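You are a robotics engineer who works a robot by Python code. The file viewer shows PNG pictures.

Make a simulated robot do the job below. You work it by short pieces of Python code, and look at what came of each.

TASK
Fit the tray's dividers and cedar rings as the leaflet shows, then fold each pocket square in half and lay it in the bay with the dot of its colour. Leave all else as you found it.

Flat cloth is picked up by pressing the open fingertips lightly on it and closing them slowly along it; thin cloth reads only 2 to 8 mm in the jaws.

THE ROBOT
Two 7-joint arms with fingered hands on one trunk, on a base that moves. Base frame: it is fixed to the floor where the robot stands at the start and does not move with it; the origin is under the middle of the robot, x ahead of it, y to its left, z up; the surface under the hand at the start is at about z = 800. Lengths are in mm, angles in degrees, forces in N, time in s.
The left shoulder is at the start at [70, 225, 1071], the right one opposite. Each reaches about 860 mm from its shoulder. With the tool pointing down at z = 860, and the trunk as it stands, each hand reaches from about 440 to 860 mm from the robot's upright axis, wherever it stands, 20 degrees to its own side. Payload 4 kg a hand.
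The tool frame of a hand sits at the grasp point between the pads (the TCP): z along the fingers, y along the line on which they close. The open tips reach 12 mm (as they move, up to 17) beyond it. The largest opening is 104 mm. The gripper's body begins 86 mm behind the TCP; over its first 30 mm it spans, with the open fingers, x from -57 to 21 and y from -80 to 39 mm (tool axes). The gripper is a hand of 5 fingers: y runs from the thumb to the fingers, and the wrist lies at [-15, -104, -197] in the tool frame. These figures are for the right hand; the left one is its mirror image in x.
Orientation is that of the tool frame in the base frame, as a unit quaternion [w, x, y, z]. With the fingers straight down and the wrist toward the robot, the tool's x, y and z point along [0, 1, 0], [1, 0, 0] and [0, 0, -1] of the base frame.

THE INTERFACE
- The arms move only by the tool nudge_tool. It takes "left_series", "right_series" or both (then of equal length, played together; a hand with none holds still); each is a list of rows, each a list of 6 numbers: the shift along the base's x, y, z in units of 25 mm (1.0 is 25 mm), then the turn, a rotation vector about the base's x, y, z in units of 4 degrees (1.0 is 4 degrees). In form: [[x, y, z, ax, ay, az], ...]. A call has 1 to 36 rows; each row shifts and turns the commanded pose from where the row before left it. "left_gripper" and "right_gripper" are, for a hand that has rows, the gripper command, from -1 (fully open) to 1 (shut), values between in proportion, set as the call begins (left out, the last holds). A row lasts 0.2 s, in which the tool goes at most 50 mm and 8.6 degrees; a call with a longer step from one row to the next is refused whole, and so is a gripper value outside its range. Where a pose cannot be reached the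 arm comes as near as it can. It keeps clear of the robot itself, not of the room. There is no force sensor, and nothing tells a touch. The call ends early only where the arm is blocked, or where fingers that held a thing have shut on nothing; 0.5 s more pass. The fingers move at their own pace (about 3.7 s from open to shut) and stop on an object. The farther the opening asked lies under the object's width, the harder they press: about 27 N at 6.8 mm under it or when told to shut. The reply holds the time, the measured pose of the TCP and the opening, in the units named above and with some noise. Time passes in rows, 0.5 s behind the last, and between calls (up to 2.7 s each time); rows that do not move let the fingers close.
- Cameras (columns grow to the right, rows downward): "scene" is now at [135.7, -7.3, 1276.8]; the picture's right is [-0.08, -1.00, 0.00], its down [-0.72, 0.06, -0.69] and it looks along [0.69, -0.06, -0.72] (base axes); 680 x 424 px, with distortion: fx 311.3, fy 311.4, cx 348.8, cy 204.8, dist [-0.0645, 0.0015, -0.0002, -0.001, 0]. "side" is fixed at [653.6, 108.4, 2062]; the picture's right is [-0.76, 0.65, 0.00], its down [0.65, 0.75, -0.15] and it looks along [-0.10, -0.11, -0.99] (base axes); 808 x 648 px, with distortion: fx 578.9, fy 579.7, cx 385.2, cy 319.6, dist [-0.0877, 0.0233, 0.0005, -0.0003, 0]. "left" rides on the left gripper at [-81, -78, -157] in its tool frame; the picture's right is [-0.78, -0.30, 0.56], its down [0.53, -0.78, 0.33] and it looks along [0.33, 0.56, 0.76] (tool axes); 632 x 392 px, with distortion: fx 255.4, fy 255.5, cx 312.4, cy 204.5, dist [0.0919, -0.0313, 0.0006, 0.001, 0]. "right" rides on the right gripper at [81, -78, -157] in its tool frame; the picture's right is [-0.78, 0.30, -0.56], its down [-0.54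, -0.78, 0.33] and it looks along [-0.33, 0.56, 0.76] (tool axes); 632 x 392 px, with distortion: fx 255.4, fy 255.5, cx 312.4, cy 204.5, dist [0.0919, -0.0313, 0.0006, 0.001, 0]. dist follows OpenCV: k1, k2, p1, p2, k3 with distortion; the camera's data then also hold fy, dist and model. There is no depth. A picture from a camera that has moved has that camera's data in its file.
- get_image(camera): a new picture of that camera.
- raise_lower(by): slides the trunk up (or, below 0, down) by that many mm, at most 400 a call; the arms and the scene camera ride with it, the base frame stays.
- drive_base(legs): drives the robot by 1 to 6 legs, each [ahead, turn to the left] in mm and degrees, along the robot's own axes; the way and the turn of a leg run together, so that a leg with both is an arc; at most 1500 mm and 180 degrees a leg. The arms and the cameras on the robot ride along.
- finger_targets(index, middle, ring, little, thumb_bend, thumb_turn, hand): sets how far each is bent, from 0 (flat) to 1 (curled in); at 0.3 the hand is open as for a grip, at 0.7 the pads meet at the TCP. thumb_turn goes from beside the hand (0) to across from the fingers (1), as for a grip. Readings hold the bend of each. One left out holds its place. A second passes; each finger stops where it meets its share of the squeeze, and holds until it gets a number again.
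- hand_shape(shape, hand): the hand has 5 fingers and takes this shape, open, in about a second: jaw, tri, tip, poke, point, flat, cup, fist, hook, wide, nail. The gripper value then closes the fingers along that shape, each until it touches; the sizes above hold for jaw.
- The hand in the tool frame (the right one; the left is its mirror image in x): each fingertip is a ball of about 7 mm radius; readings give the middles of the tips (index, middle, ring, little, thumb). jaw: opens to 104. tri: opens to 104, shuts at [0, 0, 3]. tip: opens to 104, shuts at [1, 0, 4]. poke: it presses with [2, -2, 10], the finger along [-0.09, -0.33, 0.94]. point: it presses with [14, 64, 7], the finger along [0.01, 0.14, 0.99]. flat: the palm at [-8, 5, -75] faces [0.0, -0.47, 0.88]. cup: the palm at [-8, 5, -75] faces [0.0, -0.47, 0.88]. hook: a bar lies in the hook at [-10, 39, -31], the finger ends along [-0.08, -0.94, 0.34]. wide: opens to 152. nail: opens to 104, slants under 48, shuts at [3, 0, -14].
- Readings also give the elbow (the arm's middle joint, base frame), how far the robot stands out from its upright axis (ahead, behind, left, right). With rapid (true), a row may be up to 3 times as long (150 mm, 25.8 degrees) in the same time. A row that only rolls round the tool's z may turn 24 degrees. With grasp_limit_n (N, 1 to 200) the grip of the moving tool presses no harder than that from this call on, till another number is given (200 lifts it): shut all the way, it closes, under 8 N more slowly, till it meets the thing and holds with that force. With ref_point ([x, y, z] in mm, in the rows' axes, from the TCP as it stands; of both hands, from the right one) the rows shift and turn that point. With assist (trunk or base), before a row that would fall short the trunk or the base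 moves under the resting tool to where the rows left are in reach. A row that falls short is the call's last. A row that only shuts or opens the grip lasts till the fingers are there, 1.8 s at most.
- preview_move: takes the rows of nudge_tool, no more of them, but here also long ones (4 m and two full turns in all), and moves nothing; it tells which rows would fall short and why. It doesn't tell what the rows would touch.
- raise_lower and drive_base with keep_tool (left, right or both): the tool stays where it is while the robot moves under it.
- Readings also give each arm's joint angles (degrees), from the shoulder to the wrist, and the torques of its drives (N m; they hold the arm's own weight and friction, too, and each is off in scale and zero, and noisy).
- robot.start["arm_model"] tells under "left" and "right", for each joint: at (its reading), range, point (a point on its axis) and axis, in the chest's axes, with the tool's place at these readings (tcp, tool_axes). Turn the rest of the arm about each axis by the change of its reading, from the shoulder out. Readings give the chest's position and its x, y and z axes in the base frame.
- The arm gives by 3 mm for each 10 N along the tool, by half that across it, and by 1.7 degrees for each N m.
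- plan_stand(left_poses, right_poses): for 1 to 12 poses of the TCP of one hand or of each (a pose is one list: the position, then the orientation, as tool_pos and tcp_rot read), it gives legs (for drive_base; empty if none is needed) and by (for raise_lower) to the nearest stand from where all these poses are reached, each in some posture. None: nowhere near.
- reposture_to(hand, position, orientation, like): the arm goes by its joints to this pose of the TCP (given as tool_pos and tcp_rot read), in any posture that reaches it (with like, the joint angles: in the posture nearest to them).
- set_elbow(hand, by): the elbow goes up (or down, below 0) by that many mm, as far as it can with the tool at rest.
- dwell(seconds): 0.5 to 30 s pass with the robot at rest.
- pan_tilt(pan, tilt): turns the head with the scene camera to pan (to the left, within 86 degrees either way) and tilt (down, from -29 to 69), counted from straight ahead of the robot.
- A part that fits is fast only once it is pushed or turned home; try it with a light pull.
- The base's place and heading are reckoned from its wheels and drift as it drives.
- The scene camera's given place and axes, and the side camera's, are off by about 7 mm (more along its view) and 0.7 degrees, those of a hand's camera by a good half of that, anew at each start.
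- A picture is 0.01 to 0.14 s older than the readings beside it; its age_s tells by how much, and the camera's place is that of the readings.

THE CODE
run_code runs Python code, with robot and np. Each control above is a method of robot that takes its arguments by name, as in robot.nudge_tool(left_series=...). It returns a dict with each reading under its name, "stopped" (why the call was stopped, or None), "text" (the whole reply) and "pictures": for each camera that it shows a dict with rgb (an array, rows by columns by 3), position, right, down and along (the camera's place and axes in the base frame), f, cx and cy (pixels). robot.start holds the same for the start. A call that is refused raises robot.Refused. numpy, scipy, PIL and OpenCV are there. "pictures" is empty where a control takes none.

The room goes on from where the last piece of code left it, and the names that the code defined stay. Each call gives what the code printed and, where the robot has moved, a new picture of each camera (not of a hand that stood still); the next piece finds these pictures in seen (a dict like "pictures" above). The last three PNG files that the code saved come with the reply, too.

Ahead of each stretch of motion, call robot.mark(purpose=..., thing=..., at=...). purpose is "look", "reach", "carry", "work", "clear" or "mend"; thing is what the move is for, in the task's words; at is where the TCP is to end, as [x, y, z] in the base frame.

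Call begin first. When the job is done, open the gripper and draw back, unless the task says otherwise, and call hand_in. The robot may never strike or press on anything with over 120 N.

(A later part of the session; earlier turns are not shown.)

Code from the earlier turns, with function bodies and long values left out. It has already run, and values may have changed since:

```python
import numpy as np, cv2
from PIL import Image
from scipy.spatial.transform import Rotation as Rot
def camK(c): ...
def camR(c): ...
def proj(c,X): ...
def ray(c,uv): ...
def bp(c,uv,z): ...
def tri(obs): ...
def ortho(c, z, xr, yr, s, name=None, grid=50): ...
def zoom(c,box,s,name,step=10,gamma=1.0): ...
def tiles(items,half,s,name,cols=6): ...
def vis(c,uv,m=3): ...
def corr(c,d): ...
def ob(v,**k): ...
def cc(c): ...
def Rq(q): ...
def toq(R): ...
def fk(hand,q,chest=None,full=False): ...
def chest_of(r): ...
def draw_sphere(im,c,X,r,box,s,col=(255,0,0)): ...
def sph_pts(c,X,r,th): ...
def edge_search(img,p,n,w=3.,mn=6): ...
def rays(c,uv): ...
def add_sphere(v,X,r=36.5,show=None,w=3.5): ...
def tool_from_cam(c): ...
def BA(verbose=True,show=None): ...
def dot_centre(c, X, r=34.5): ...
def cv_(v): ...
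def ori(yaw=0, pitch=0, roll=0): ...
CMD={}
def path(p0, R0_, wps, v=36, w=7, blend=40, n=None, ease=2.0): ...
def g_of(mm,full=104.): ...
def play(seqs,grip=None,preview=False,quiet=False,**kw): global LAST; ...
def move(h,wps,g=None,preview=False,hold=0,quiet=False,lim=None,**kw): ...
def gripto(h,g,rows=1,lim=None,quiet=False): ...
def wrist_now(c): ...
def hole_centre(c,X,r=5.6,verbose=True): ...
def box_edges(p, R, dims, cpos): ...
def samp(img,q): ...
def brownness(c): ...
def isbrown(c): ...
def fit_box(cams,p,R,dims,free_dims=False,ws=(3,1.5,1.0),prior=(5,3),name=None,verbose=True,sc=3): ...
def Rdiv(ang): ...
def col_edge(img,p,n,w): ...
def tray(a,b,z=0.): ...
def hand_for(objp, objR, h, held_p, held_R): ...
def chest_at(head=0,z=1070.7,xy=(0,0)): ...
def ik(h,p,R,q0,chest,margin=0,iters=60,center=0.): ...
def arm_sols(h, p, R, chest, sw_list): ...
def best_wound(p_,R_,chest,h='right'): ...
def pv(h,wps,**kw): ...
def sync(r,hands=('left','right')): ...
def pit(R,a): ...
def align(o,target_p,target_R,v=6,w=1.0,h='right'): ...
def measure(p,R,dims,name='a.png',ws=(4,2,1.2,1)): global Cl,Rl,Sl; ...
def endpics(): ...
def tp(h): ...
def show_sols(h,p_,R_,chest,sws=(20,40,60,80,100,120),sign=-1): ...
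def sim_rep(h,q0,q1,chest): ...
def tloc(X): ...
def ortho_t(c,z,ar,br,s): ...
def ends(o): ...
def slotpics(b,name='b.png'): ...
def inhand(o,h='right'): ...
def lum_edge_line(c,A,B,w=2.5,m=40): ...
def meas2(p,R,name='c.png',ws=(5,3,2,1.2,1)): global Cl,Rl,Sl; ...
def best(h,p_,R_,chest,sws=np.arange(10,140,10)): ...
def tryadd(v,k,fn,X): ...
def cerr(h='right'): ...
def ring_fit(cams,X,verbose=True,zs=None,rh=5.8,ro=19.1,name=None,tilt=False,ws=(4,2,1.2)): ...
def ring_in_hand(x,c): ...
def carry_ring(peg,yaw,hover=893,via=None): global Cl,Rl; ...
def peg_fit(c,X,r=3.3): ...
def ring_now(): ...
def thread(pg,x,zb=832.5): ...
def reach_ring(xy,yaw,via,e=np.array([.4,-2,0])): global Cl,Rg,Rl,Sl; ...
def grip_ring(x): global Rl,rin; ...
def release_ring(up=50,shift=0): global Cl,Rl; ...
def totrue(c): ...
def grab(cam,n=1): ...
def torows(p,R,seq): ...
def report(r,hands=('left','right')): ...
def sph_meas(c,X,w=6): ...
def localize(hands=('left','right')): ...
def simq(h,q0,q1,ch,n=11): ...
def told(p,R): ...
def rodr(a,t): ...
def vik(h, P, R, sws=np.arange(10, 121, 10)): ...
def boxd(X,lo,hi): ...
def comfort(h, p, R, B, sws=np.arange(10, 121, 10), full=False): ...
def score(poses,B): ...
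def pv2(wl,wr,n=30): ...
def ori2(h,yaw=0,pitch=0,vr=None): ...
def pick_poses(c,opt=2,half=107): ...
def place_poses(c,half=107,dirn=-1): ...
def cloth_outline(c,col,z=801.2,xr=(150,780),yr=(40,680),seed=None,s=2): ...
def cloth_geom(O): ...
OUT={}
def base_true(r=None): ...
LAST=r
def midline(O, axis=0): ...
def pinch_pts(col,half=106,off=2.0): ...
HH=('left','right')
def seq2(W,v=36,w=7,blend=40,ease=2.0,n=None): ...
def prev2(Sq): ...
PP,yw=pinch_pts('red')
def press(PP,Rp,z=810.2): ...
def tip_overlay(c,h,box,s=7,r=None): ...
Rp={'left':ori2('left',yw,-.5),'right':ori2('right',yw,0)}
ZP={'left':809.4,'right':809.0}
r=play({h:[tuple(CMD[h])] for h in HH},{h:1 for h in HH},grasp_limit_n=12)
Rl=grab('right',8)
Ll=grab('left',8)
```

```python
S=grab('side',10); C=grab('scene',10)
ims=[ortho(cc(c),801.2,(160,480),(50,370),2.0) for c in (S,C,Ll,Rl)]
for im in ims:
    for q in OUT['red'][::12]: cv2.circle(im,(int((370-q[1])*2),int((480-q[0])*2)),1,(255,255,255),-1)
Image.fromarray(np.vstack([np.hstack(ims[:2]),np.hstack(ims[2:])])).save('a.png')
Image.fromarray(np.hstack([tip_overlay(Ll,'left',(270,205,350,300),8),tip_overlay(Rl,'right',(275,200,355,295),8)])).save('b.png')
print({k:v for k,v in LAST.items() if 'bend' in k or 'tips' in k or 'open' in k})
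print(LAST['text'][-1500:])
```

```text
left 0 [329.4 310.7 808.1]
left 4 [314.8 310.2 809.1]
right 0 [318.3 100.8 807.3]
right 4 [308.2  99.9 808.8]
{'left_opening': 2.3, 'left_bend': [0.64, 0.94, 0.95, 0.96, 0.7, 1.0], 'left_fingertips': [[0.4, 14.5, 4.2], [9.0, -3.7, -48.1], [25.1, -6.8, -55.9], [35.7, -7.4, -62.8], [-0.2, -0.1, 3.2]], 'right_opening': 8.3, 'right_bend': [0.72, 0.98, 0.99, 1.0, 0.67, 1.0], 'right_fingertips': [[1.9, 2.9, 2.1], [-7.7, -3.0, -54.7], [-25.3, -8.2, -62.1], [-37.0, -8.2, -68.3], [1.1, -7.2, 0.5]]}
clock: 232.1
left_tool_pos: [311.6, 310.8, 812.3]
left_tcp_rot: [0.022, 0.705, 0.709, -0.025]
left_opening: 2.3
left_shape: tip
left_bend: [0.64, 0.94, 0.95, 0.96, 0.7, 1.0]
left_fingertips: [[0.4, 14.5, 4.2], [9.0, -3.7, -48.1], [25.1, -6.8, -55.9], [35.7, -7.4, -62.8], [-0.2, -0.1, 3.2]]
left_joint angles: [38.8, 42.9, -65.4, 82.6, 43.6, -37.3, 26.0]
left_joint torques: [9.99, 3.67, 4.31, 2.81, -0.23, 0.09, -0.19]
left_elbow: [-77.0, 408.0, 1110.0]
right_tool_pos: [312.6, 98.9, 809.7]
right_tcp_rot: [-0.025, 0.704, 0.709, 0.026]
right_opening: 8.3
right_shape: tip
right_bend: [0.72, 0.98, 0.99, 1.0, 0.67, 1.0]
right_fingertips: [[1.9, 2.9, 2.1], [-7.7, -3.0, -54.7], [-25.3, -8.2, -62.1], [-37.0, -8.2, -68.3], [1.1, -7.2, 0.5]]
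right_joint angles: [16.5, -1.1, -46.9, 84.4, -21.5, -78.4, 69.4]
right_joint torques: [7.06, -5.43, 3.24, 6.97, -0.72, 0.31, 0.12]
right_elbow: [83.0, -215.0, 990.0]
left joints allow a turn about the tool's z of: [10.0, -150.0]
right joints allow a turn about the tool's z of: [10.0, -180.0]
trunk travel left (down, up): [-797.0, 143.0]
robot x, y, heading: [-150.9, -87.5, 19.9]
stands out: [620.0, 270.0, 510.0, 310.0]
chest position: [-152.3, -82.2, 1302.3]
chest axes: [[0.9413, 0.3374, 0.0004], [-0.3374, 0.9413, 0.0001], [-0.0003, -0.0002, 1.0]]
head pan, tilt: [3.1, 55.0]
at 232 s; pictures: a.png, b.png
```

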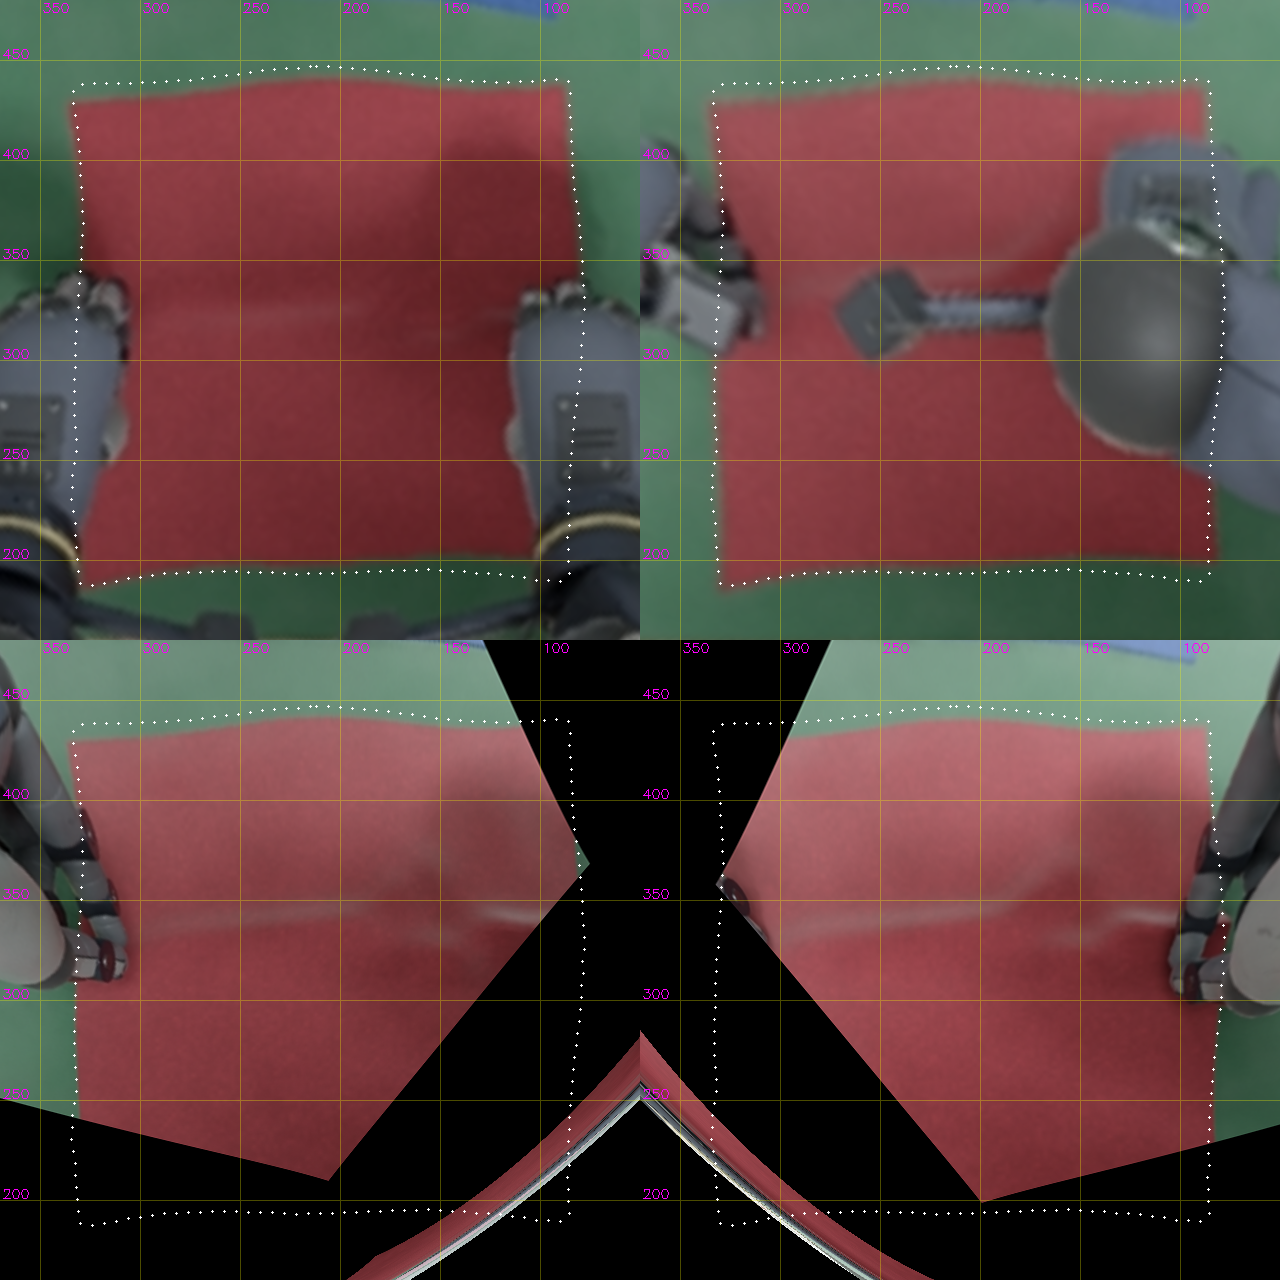

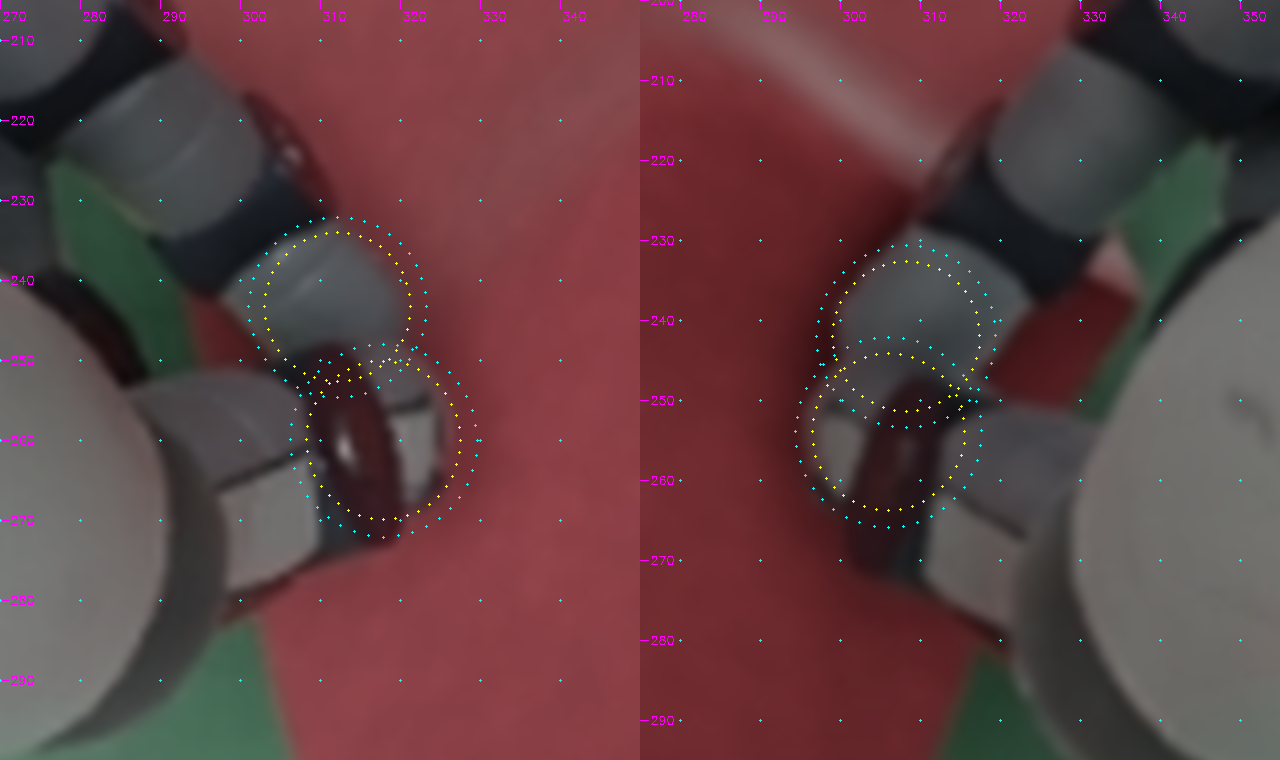

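```python
r=play(seq2({h:[(np.r_[PP[h],840],None)] for h in HH},v=7,ease=1.5))
for h in HH: print(h,'give',cerr(h).round(2),r[h+'_fingertips'][0],r[h+'_fingertips'][4],r[h+'_joint torques'])
Rl=grab('right',8); Ll=grab('left',8)
Image.fromarray(np.hstack([zoom(Ll,(250,170,390,330),4),zoom(Rl,(240,170,380,330),4)])).save('a.png')
```

```text
STOPPED stopped in row 5 (right hand): the held thing left the tool; the commanded pose is now the measured one
clock: 233.5
left_tool_pos: [310.8, 311.2, 835.4]
left_tcp_rot: [0.02, 0.704, 0.709, -0.026]
left_opening: 3.2
left_shape: tip
left_bend: [0.67, 0.98, 1.0, 1.0, 0.7, 1.0]
left_fingertips: [[-0.9, 10.9, 3.4], [8.9, -0.8, -55.2], [24.8, -6.0, -64.3], [36.2, -6.5, -69.4], [-0.2, -0.6, 2.2]]
left_joint angles: [41.0, 45.1, -66.1, 86.5, 44.6, -40.1, 27.7]
left_joint torques: [12.79, 3.69, 6.43, 4.01, -0.22, 0.61, -0.11]
left_elbow: [-79.0, 418.0, 1121.0]
right_tool_pos: [312.5, 99.0, 835.0]
right_tcp_rot: [-0.025, 0.704, 0.709, 0.025]
right_opening: 0.0
right_shape: tip
right_bend: [0.69, 0.94, 0.9
left pos [313.8 311.1 835.4] err [-0.4  0.1 -4.6] roterr [ 0.3  0.  -0.2] open 3.2 q [41.0, 45.1, -66.1, 86.5, 44.6, -40.1, 27.7]
right pos [314.9  98.9 835. ] err [-1.  -0.1 -5. ] roterr [ 0.1 -0.  -0.2] open 0.0 q [16.9, -1.2, -46.3, 88.6, -20.9, -82.5, 67.1]
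t 233.5 stopped stopped in row 5 (right hand): the held thing left the tool; the commanded pose is now the measured one chest [-152.0, -81.8, 1301.7] base [-150.9, -87.6, 19.9]
left give [-0.4   0.08 -4.28] [-0.9, 10.9, 3.4] [-0.2, -0.6, 2.2] [12.79, 3.69, 6.43, 4.01, -0.22, 0.61, -0.11]
right give [-0.82  0.01 -5.24] [2.0, 3.2, 4.0] [0.8, -7.5, 3.2] [8.28, -6.43, 3.71, 7.27, -0.67, 0.28, 0.04]
at 234 s; pictures: scene, right, left, side, a.png
```

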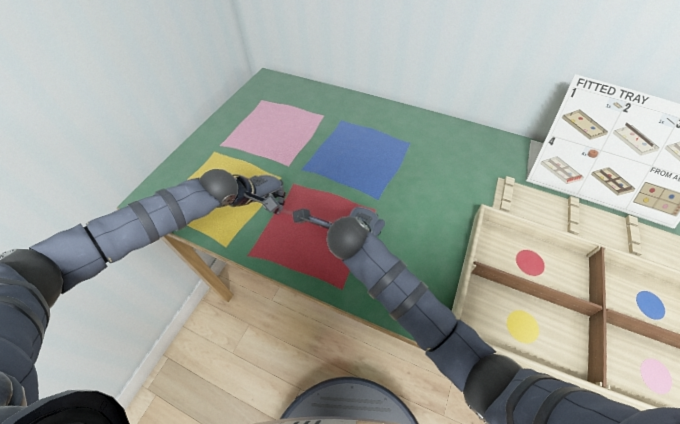

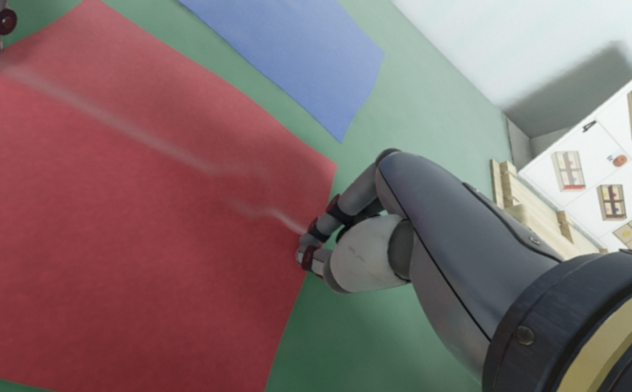

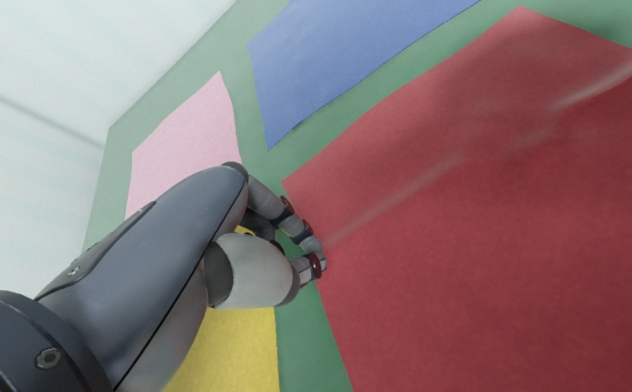

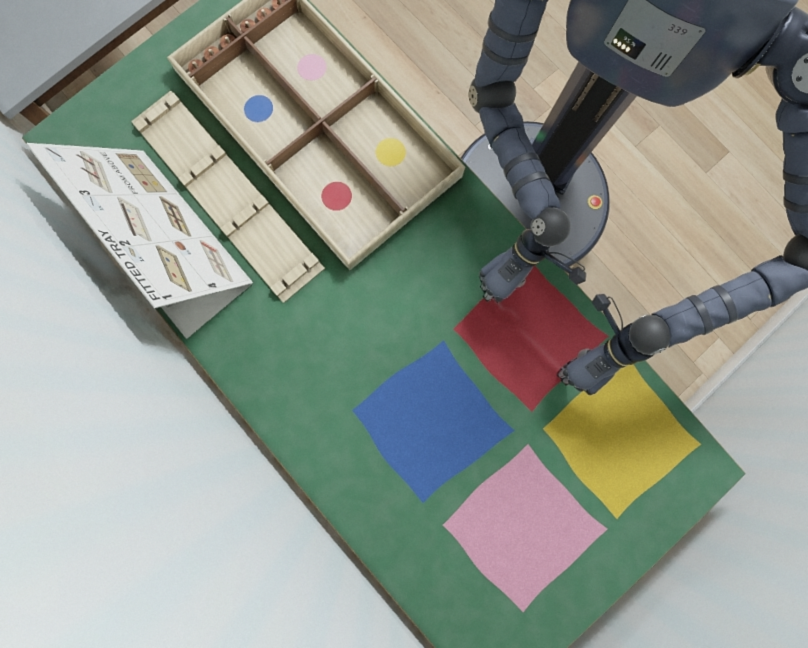

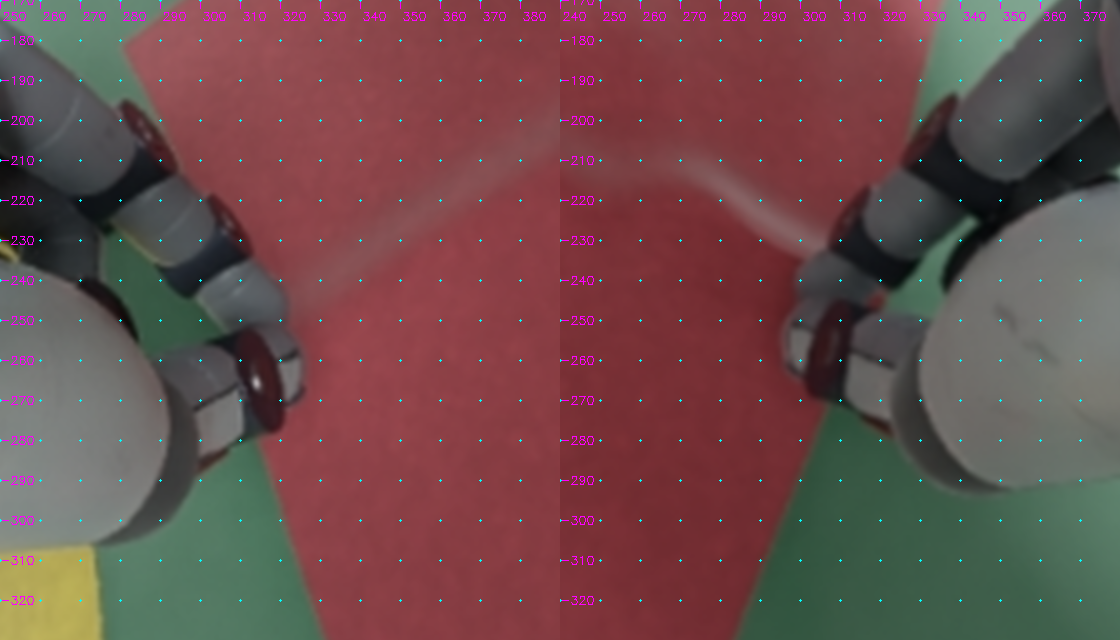

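```python
sync(None)
Rl=grab('right',24); Ll=grab('left',24); S=grab('side',16); C=grab('scene',16)
def sweep(cams,xr,yr,zs,s=1.5,win=15):
    V=[]
    for z in zs:
        I=[]
        for c in cams:
            g=ortho(cc(c),z,xr,yr,s,grid=0).astype(np.float32).sum(2); g=cv2.GaussianBlur(g,(0,0),1.0)-cv2.GaussianBlur(g,(0,0),4); I.append(g)
        bl=lambda a:cv2.GaussianBlur(a,(0,0),win/2)
        V.append(bl(I[0]*I[1])/np.sqrt(bl(I[0]**2)*bl(I[1]**2)+1e-6))
    V=np.array(V); return np.array(zs)[V.argmax(0)],V.max(0)
Z,Q=sweep([Ll,Rl],(230,450),(70,340),np.arange(796,830,.5))
im=cv2.applyColorMap(np.clip((Z-796)/30*255,0,255).astype(np.uint8),cv2.COLORMAP_TURBO)[...,::-1].copy(); im[Q<.25]=0
Image.fromarray(cv2.resize(im,None,fx=2.5,fy=2.5,interpolation=cv2.INTER_NEAREST)).save('a.png')
for y in (140,170,200,230,260,280):
    j=int((340-y)*1.5); print(y,[int(round(Z[int((450-x)*1.5),j]-800)) if Q[int((450-x)*1.5),j]>.25 else None for x in range(270,401,8)])
Image.fromarray(np.vstack([zoom(Rl,(0,0,400,280),3),zoom(Ll,(232,0,632,280),3)])).save('b.png')
zoom(S,(440,250,620,420),6,'c.png')
```

```text
140 [None, 15, None, 24, 0, 2, 4, 4, 4, 2, 0, 0, 0, 0, 0, 0, 0]
170 [-2, -1, -1, -1, 0, 1, 2, 3, 2, 2, 3, 2, 1, 0, 0, 0, 0]
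200 [-1, -1, -1, -1, 0, 0, 0, 2, 4, 4, 1, 0, 0, -1, -1, -1, -1]
230 [-2, -2, -2, -1, -1, -1, 0, 4, 4, 3, 0, 0, -2, -2, -1, -1, -1]
260 [None, None, -2, -2, -2, -1, 0, 4, 4, 2, 0, -1, -2, -2, -2, -1, -1]
280 [None, 2, 2, 0, 30, -2, 0, 4, 4, 1, -1, -1, -2, -2, -1, -2, -2]
at 234 s; pictures: a.png, b.png, c.png
```

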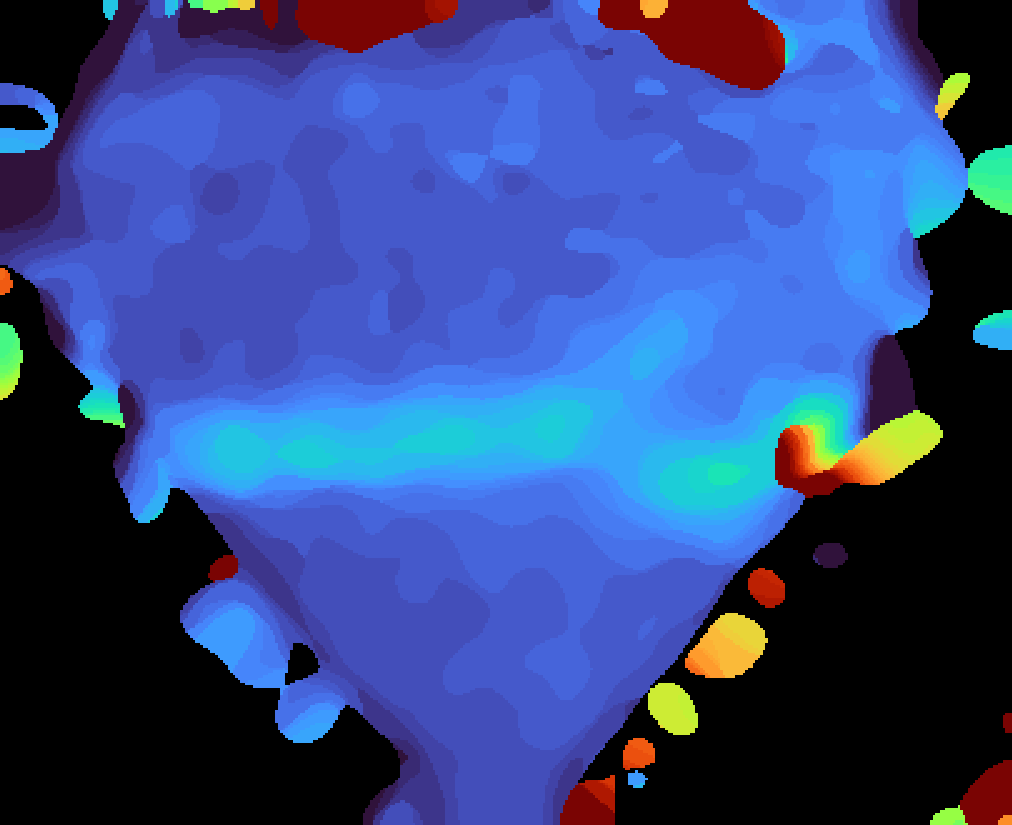

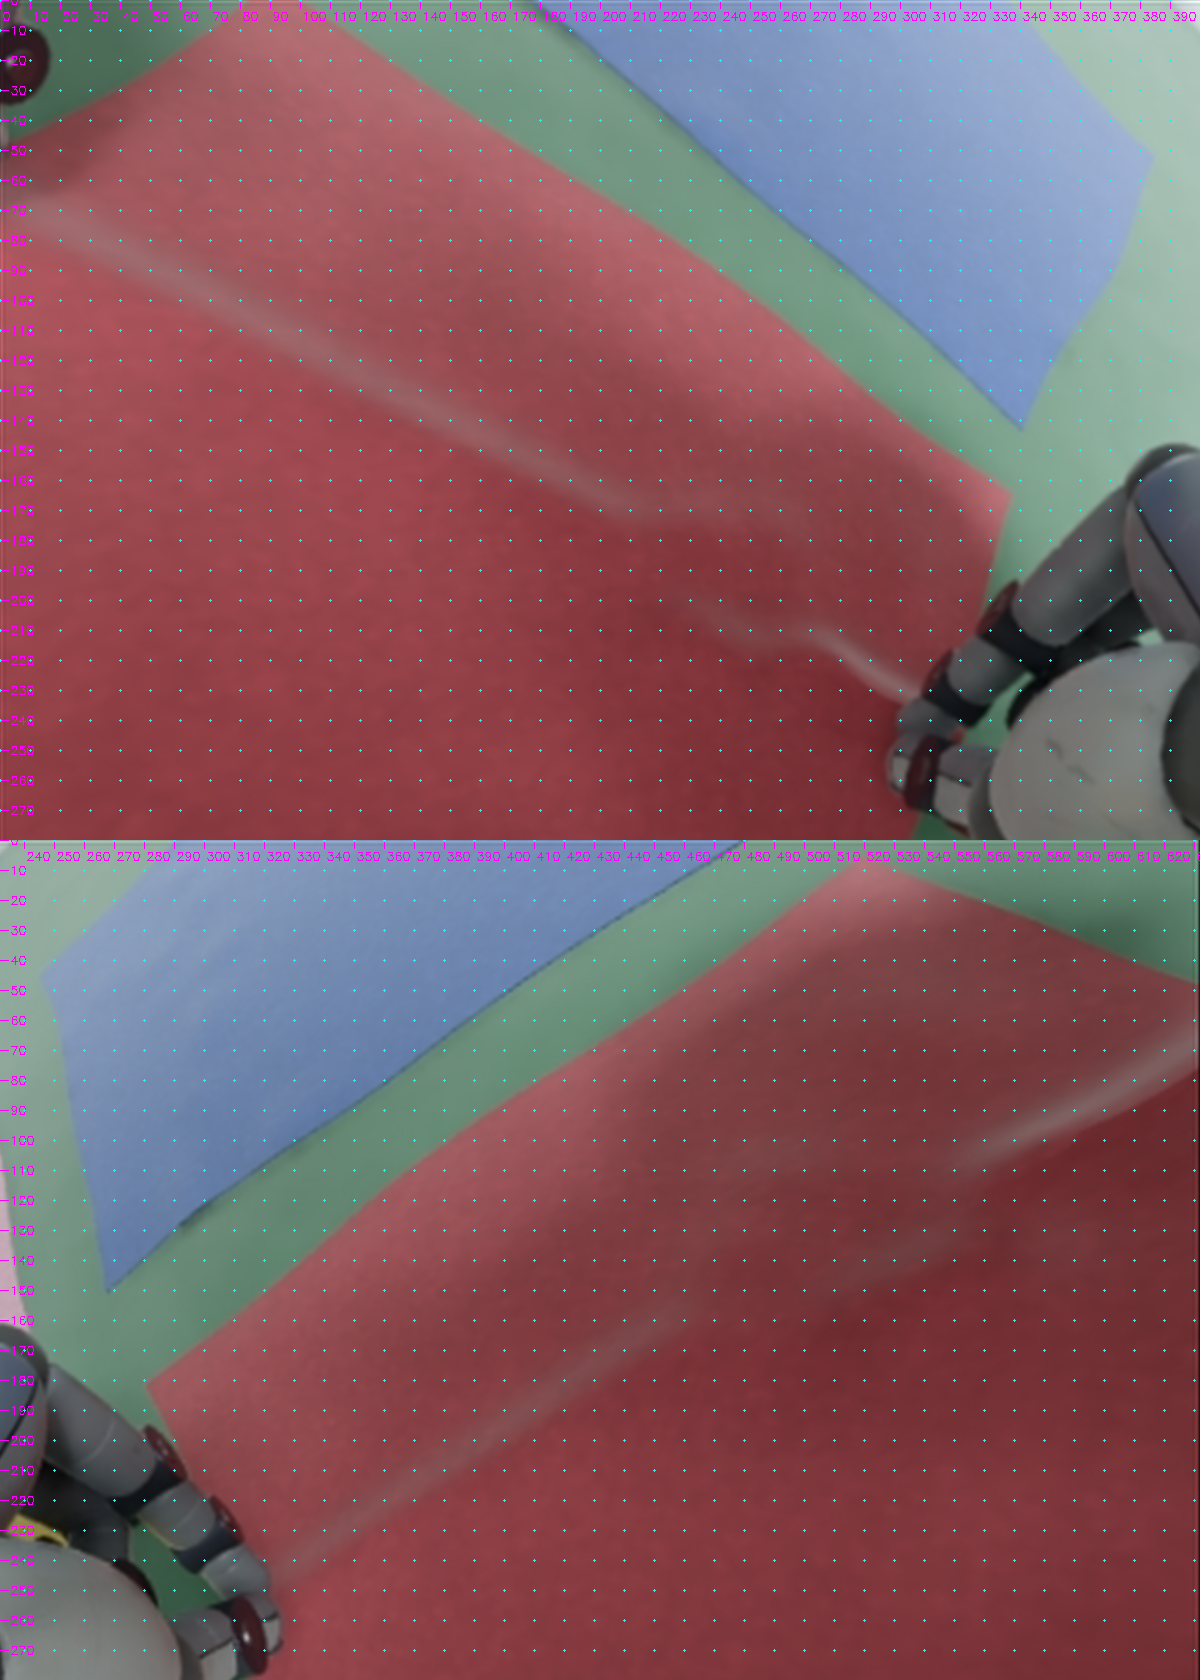

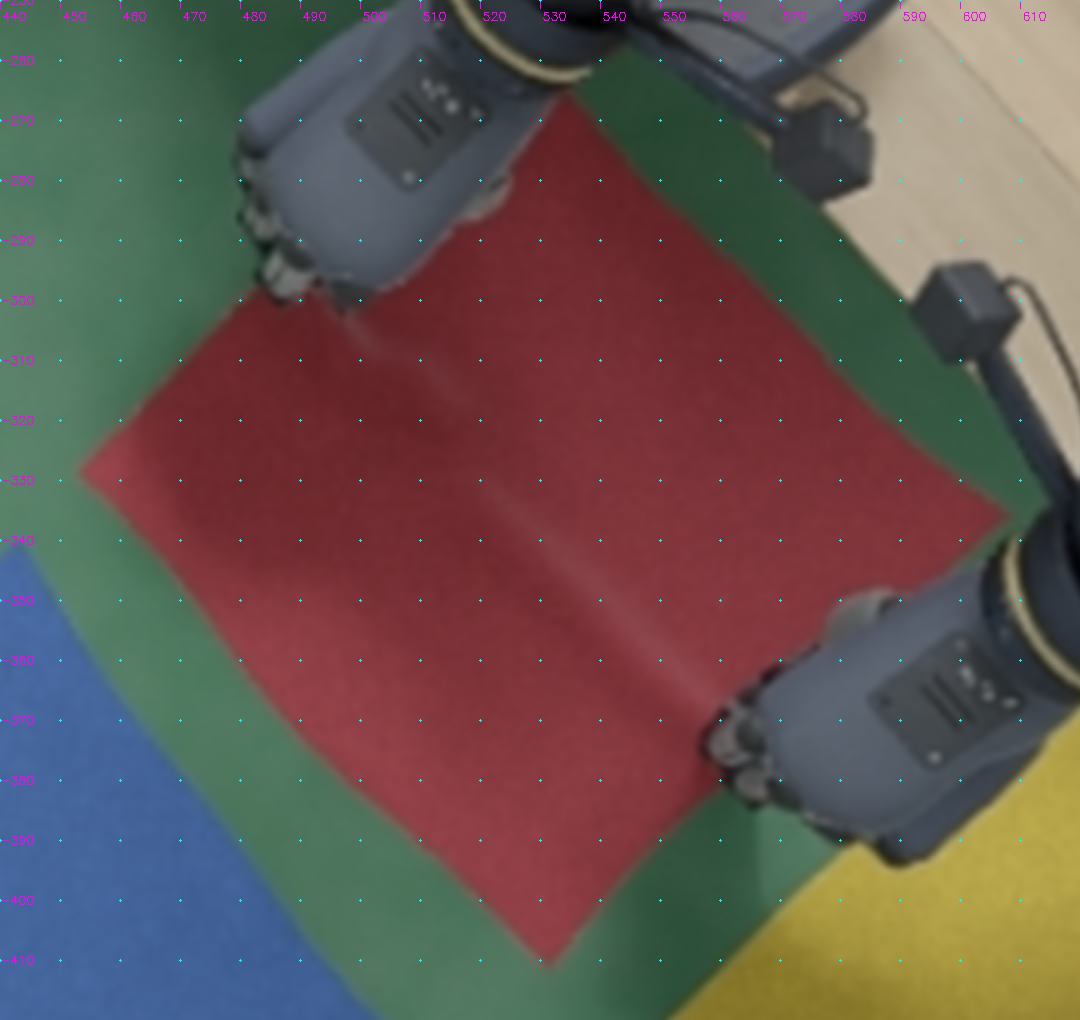

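```python
robot.mark(purpose='mend',thing='red pocket square',at=[319.,99.,811.])
for h in HH: r=robot.hand_shape(shape='tri',hand=h); LAST=r
for h in HH: print(h,r[h+'_opening'],r[h+'_fingertips'],r[h+'_bend'])
S=grab('side',10); C=grab('scene',10)
ims=[ortho(cc(c),801.2,(160,480),(50,370),2.0) for c in (S,C)]
for im in ims:
    for q in OUT['red'][::12]: cv2.circle(im,(int((370-q[1])*2),int((480-q[0])*2)),1,(255,255,255),-1)
Image.fromarray(np.hstack(ims)).save('a.png')
for c in (S,C): print(cloth_geom(cloth_outline(c,'red',seed=(250,210))).round(1).tolist())
print(CMD)
```

```text
left 96.6 [[-8.2, 58.5, 2.0], [9.0, 58.7, 3.9], [24.8, -6.8, -55.9], [35.9, -9.1, -62.0], [0.3, -59.9, 1.0]] [0.3, 0.3, 0.95, 0.96, 0.34, 0.97]
right 95.9 [[8.1, 56.5, 3.3], [-9.0, 55.6, 4.7], [-25.3, -6.4, -56.9], [-35.5, -7.7, -63.1], [0.8, -57.4, 2.1]] [0.32, 0.33, 0.96, 0.97, 0.32, 1.0]
[[201.5, 102.5], [436.0, 88.0], [429.0, 334.5], [187.0, 329.0]]
[[199.5, 83.5], [433.0, 120.0], [428.0, 334.0], [187.0, 329.0]]
{'right': [array([315.06809477,  99.03370989, 834.76189501]), Rotation.from_matrix(array([[-0.00442943,  0.99998903,  0.00152489],
                            [ 0.9974709 ,  0.00431009,  0.07094528],
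                            [ 0.07093793,  0.00183528, -0.99747904]]))], 'left': [array([313.77944605, 311.08857447, 835.72317811]), Rotation.from_matrix(array([[-0.00468033,  0.99996397, -0.00708144],
                            [ 0.99782926,  0.00420493, -0.06571973],
                            [-0.06568759, -0.00737366, -0.99781299]]))]}
at 247 s; pictures: scene, right, left, side, a.png
```

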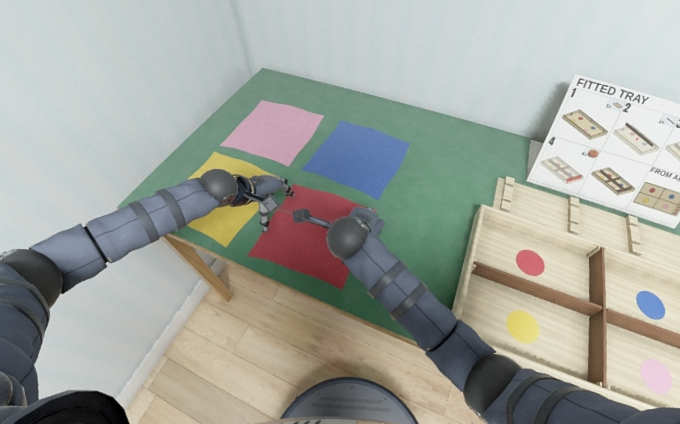

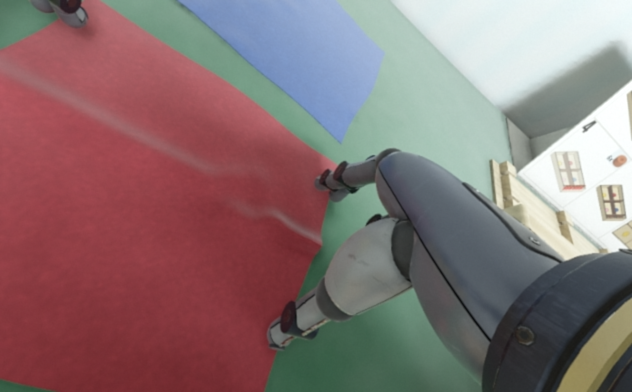

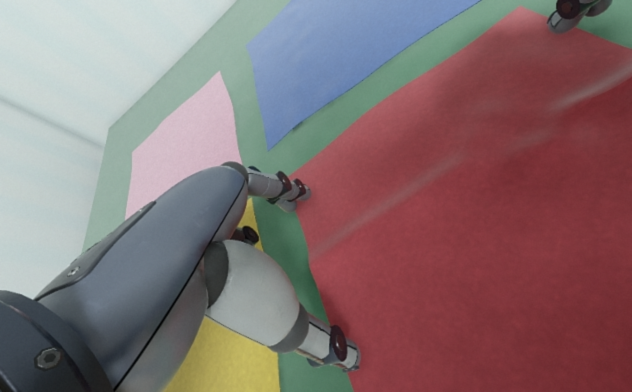

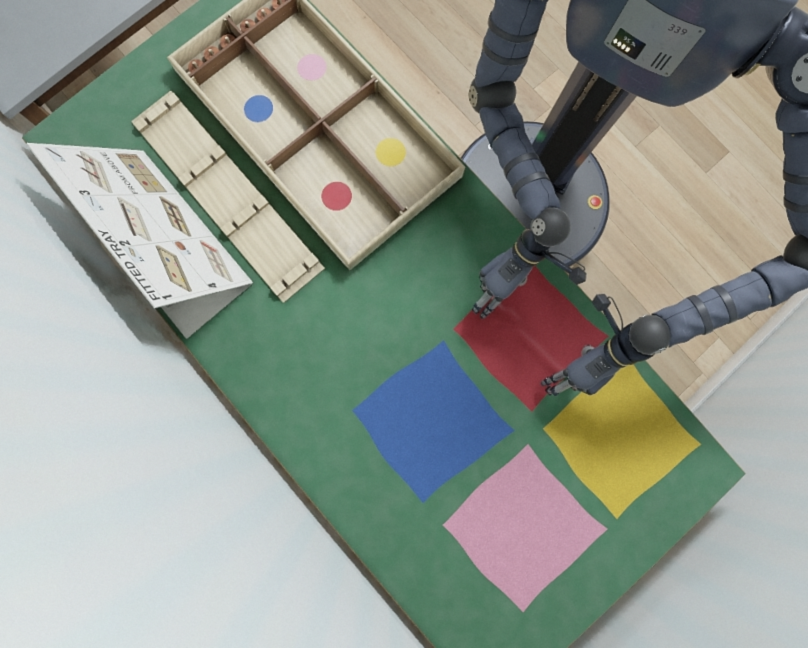

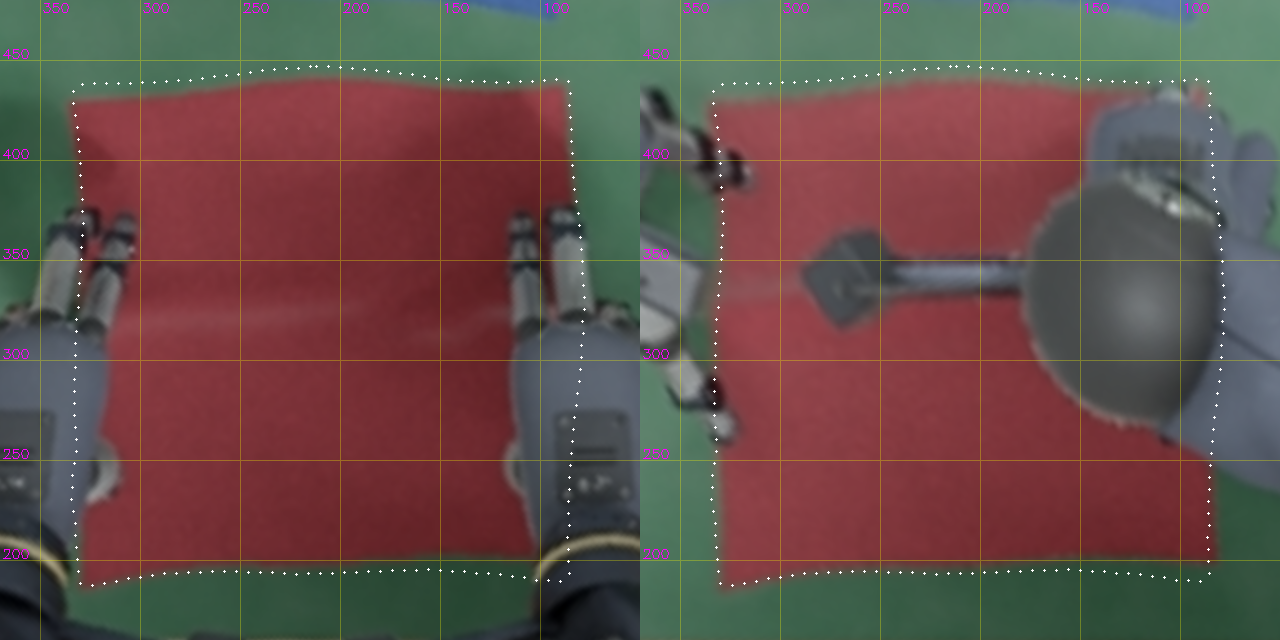

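```python
def perr(h,n=6):
    ps=[];rs=[]
    for i in range(n):
        p,R=tool_from_cam(grab(h,1)); ps.append(p-CMD[h][0]); rs.append(np.degrees((Rot.from_matrix(R)*CMD[h][1].inv()).as_rotvec()))
    return np.mean(ps,0).round(2),np.mean(rs,0).round(2)
PP={'left':np.array([312.,308.]),'right':np.array([321.,103.])}
Rp={h:ori2(h,1,.9,4.5) for h in HH}; ZP={'left':808.9,'right':809.2}
for h in HH: print(h,perr(h))
Sq=seq2({h:[(np.r_[PP[h],817],Rp[h])] for h in HH},v=10,ease=1)
for h in HH: Sq[h]+=path(*Sq[h][-1],[(np.r_[PP[h],ZP[h]],None)],v=3,ease=1,n=4)
r=play(Sq)
for h in HH: print(h,perr(h),r[h+'_fingertips'],r[h+'_joint torques'])
```

```text
left (array([ 0.23, -0.07,  0.09]), array([-0.01, -0.  , -0.02]))
right (array([ 0.08,  0.1 , -0.16]), array([-0.01, -0.02,  0.01]))
left pos [312.7 307.9 811.1] err [ 0.7 -0.1  2.2] roterr [-0.1 -0.4 -0.1] open 96.6 q [37.9, 43.6, -65.5, 83.5, 41.7, -35.3, 28.7]
right pos [320.9 102.7 810.5] err [-0.1 -0.3  1.3] roterr [-0.2 -0.2 -0.2] open 103.7 q [16.9, -1.5, -46.7, 83.4, -22.1, -77.0, 69.1]
t 257.0 stopped None chest [-152.7, -82.4, 1301.8] base [-150.9, -87.6, 19.9]
left (array([ 0.85, -0.27,  2.35]), array([-0.16, -0.44, -0.08])) [[-8.2, 58.5, 2.0], [9.0, 58.7, 3.9], [24.8, -6.8, -55.9], [35.9, -9.1, -62.0], [0.3, -59.9, 1.0]] [10.29, 3.89, 5.05, 2.98, -0.36, 0.41, -0.06]
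right (array([-0.22, -0.43,  0.77]), array([-0.22, -0.19, -0.17])) [[9.2, 59.6, 2.4], [-8.5, 59.1, 4.2], [-25.3, -6.2, -55.7], [-36.8, -8.5, -60.4], [-0.2, -60.3, 1.0]] [6.72, -6.24, 2.75, 6.11, -0.56, 0.37, 0.15]
at 259 s; pictures: scene, right, left, side
```

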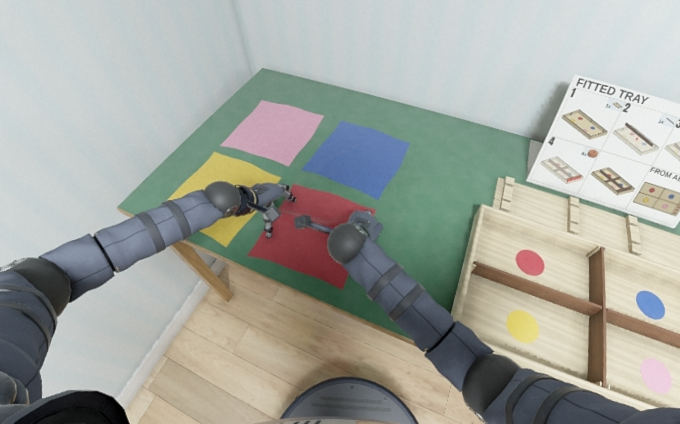

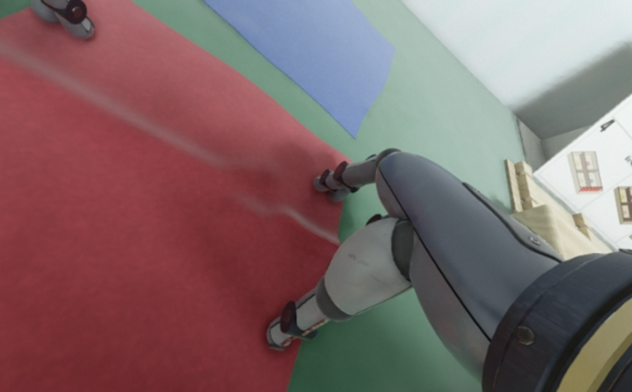

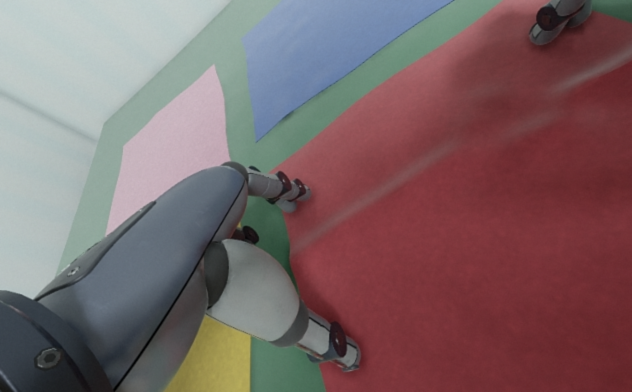

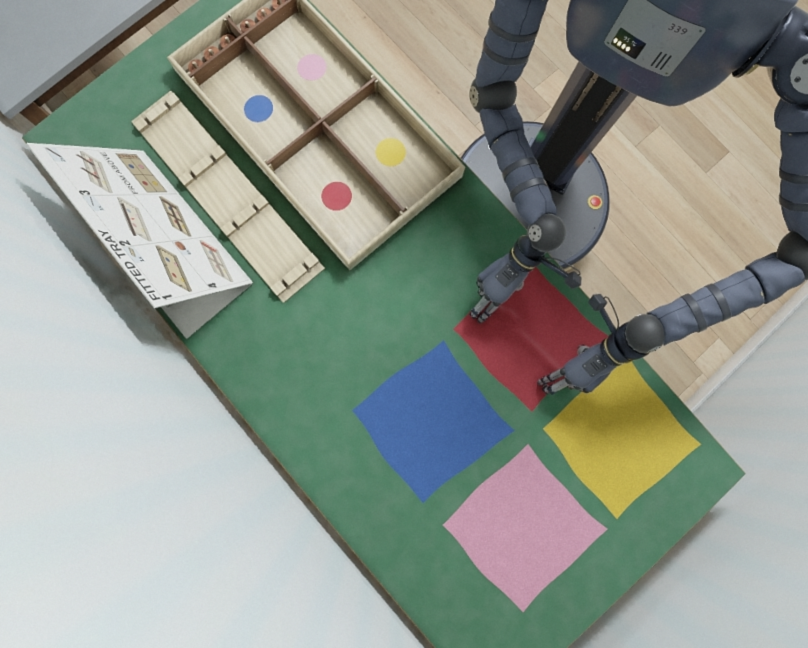

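```python
robot.mark(purpose='work',thing='red pocket square',at=[321.,103.,811.])
ZP['right']=808.4
r=play({h:[(np.r_[PP[h],ZP[h]],Rp[h])]*8 for h in HH},{h:g_of(58) for h in HH},grasp_limit_n=15)
for h in HH: print(h,perr(h,3),r[h+'_fingertips'],r[h+'_joint torques'])
def show4(col,xr=(160,480),yr=(50,370),name='a.png'):
    global S,C,Ll,Rl
    S=grab('side',6); C=grab('scene',6); Ll=grab('left',8); Rl=grab('right',8)
    ims=[ortho(cc(c),801.2,xr,yr,2.0) for c in (S,C,Ll,Rl)]
    for im in ims:
        for q in OUT[col][::12]: cv2.circle(im,(int((yr[1]-q[1])*2),int((xr[1]-q[0])*2)),1,(255,255,255),-1)
    Image.fromarray(np.vstack([np.hstack(ims[:2]),np.hstack(ims[2:])])).save(name)
show4('red')
```

```text
STOPPED stopped in row 1 (left hand): the held thing left the tool; the commanded pose is now the measured one
clock: 261.2
left_tool_pos: [311.9, 308.3, 812.5]
left_tcp_rot: [0.033, 0.7, 0.713, -0.021]
left_opening: 65.8
left_shape: tri
left_bend: [0.48, 0.47, 0.95, 0.96, 0.42, 0.99]
left_fingertips: [[-8.9, 35.4, 4.1], [8.0, 36.3, 5.0], [24.6, -6.7, -55.1], [35.9, -8.3, -62.2], [0.4, -43.8, 3.2]]
left_joint angles: [38.4, 43.4, -65.6, 83.6, 41.9, -36.1, 28.6]
left_joint torques: [11.13, 4.07, 5.65, 3.2, -0.44, 0.56, -0.08]
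left_elbow: [-80.0, 410.0, 1109.0]
right_tool_pos: [318.3, 103.0, 811.0]
right_tcp_rot: [-0.022, 0.701, 0.712, 0.031]
right_opening: 30.4
right_shape: tri
right_bend: [0.64, 0.62, 
left pos [314.9 308.2 812.5] err [2.9 0.2 3.6] roterr [ 0.1 -0.  -0.1] open 65.8 q [38.4, 43.4, -65.6, 83.6, 41.9, -36.1, 28.6]
right pos [320.7 102.9 811. ] err [-0.3 -0.1  2.6] roterr [-0.2  0.1 -0.3] open 30.4 q [16.8, -1.5, -46.6, 83.7, -22.0, -77.4, 68.9]
t 261.2 stopped stopped in row 1 (left hand): the held thing left the tool; the commanded pose is now the measured one chest [-151.5, -81.9, 1301.6] base [-150.9, -87.5, 19.9]
left (array([1.78, 0.24, 3.75]), array([ 0.07,  0.01, -0.01])) [[-8.9, 35.4, 4.1], [8.0, 36.3, 5.0], [24.6, -6.7, -55.1], [35.9, -8.3, -62.2], [0.4, -43.8, 3.2]] [11.13, 4.07, 5.65, 3.2, -0.44, 0.56, -0.08]
right (array([-0.55,  0.23,  2.97]), array([-0.21, -0.14, -0.22])) [[8.5, 15.8, 2.1], [-9.1, 19.6, 1.6], [-25.3, -8.3, -61.6], [-36.0, -7.8, -67.1], [0.6, -11.6, 0.3]] [7.78, -7.0, 2.6, 6.84, -0.73, 0.41, 0.09]
at 263 s; pictures: scene, right, left, side, a.png
```

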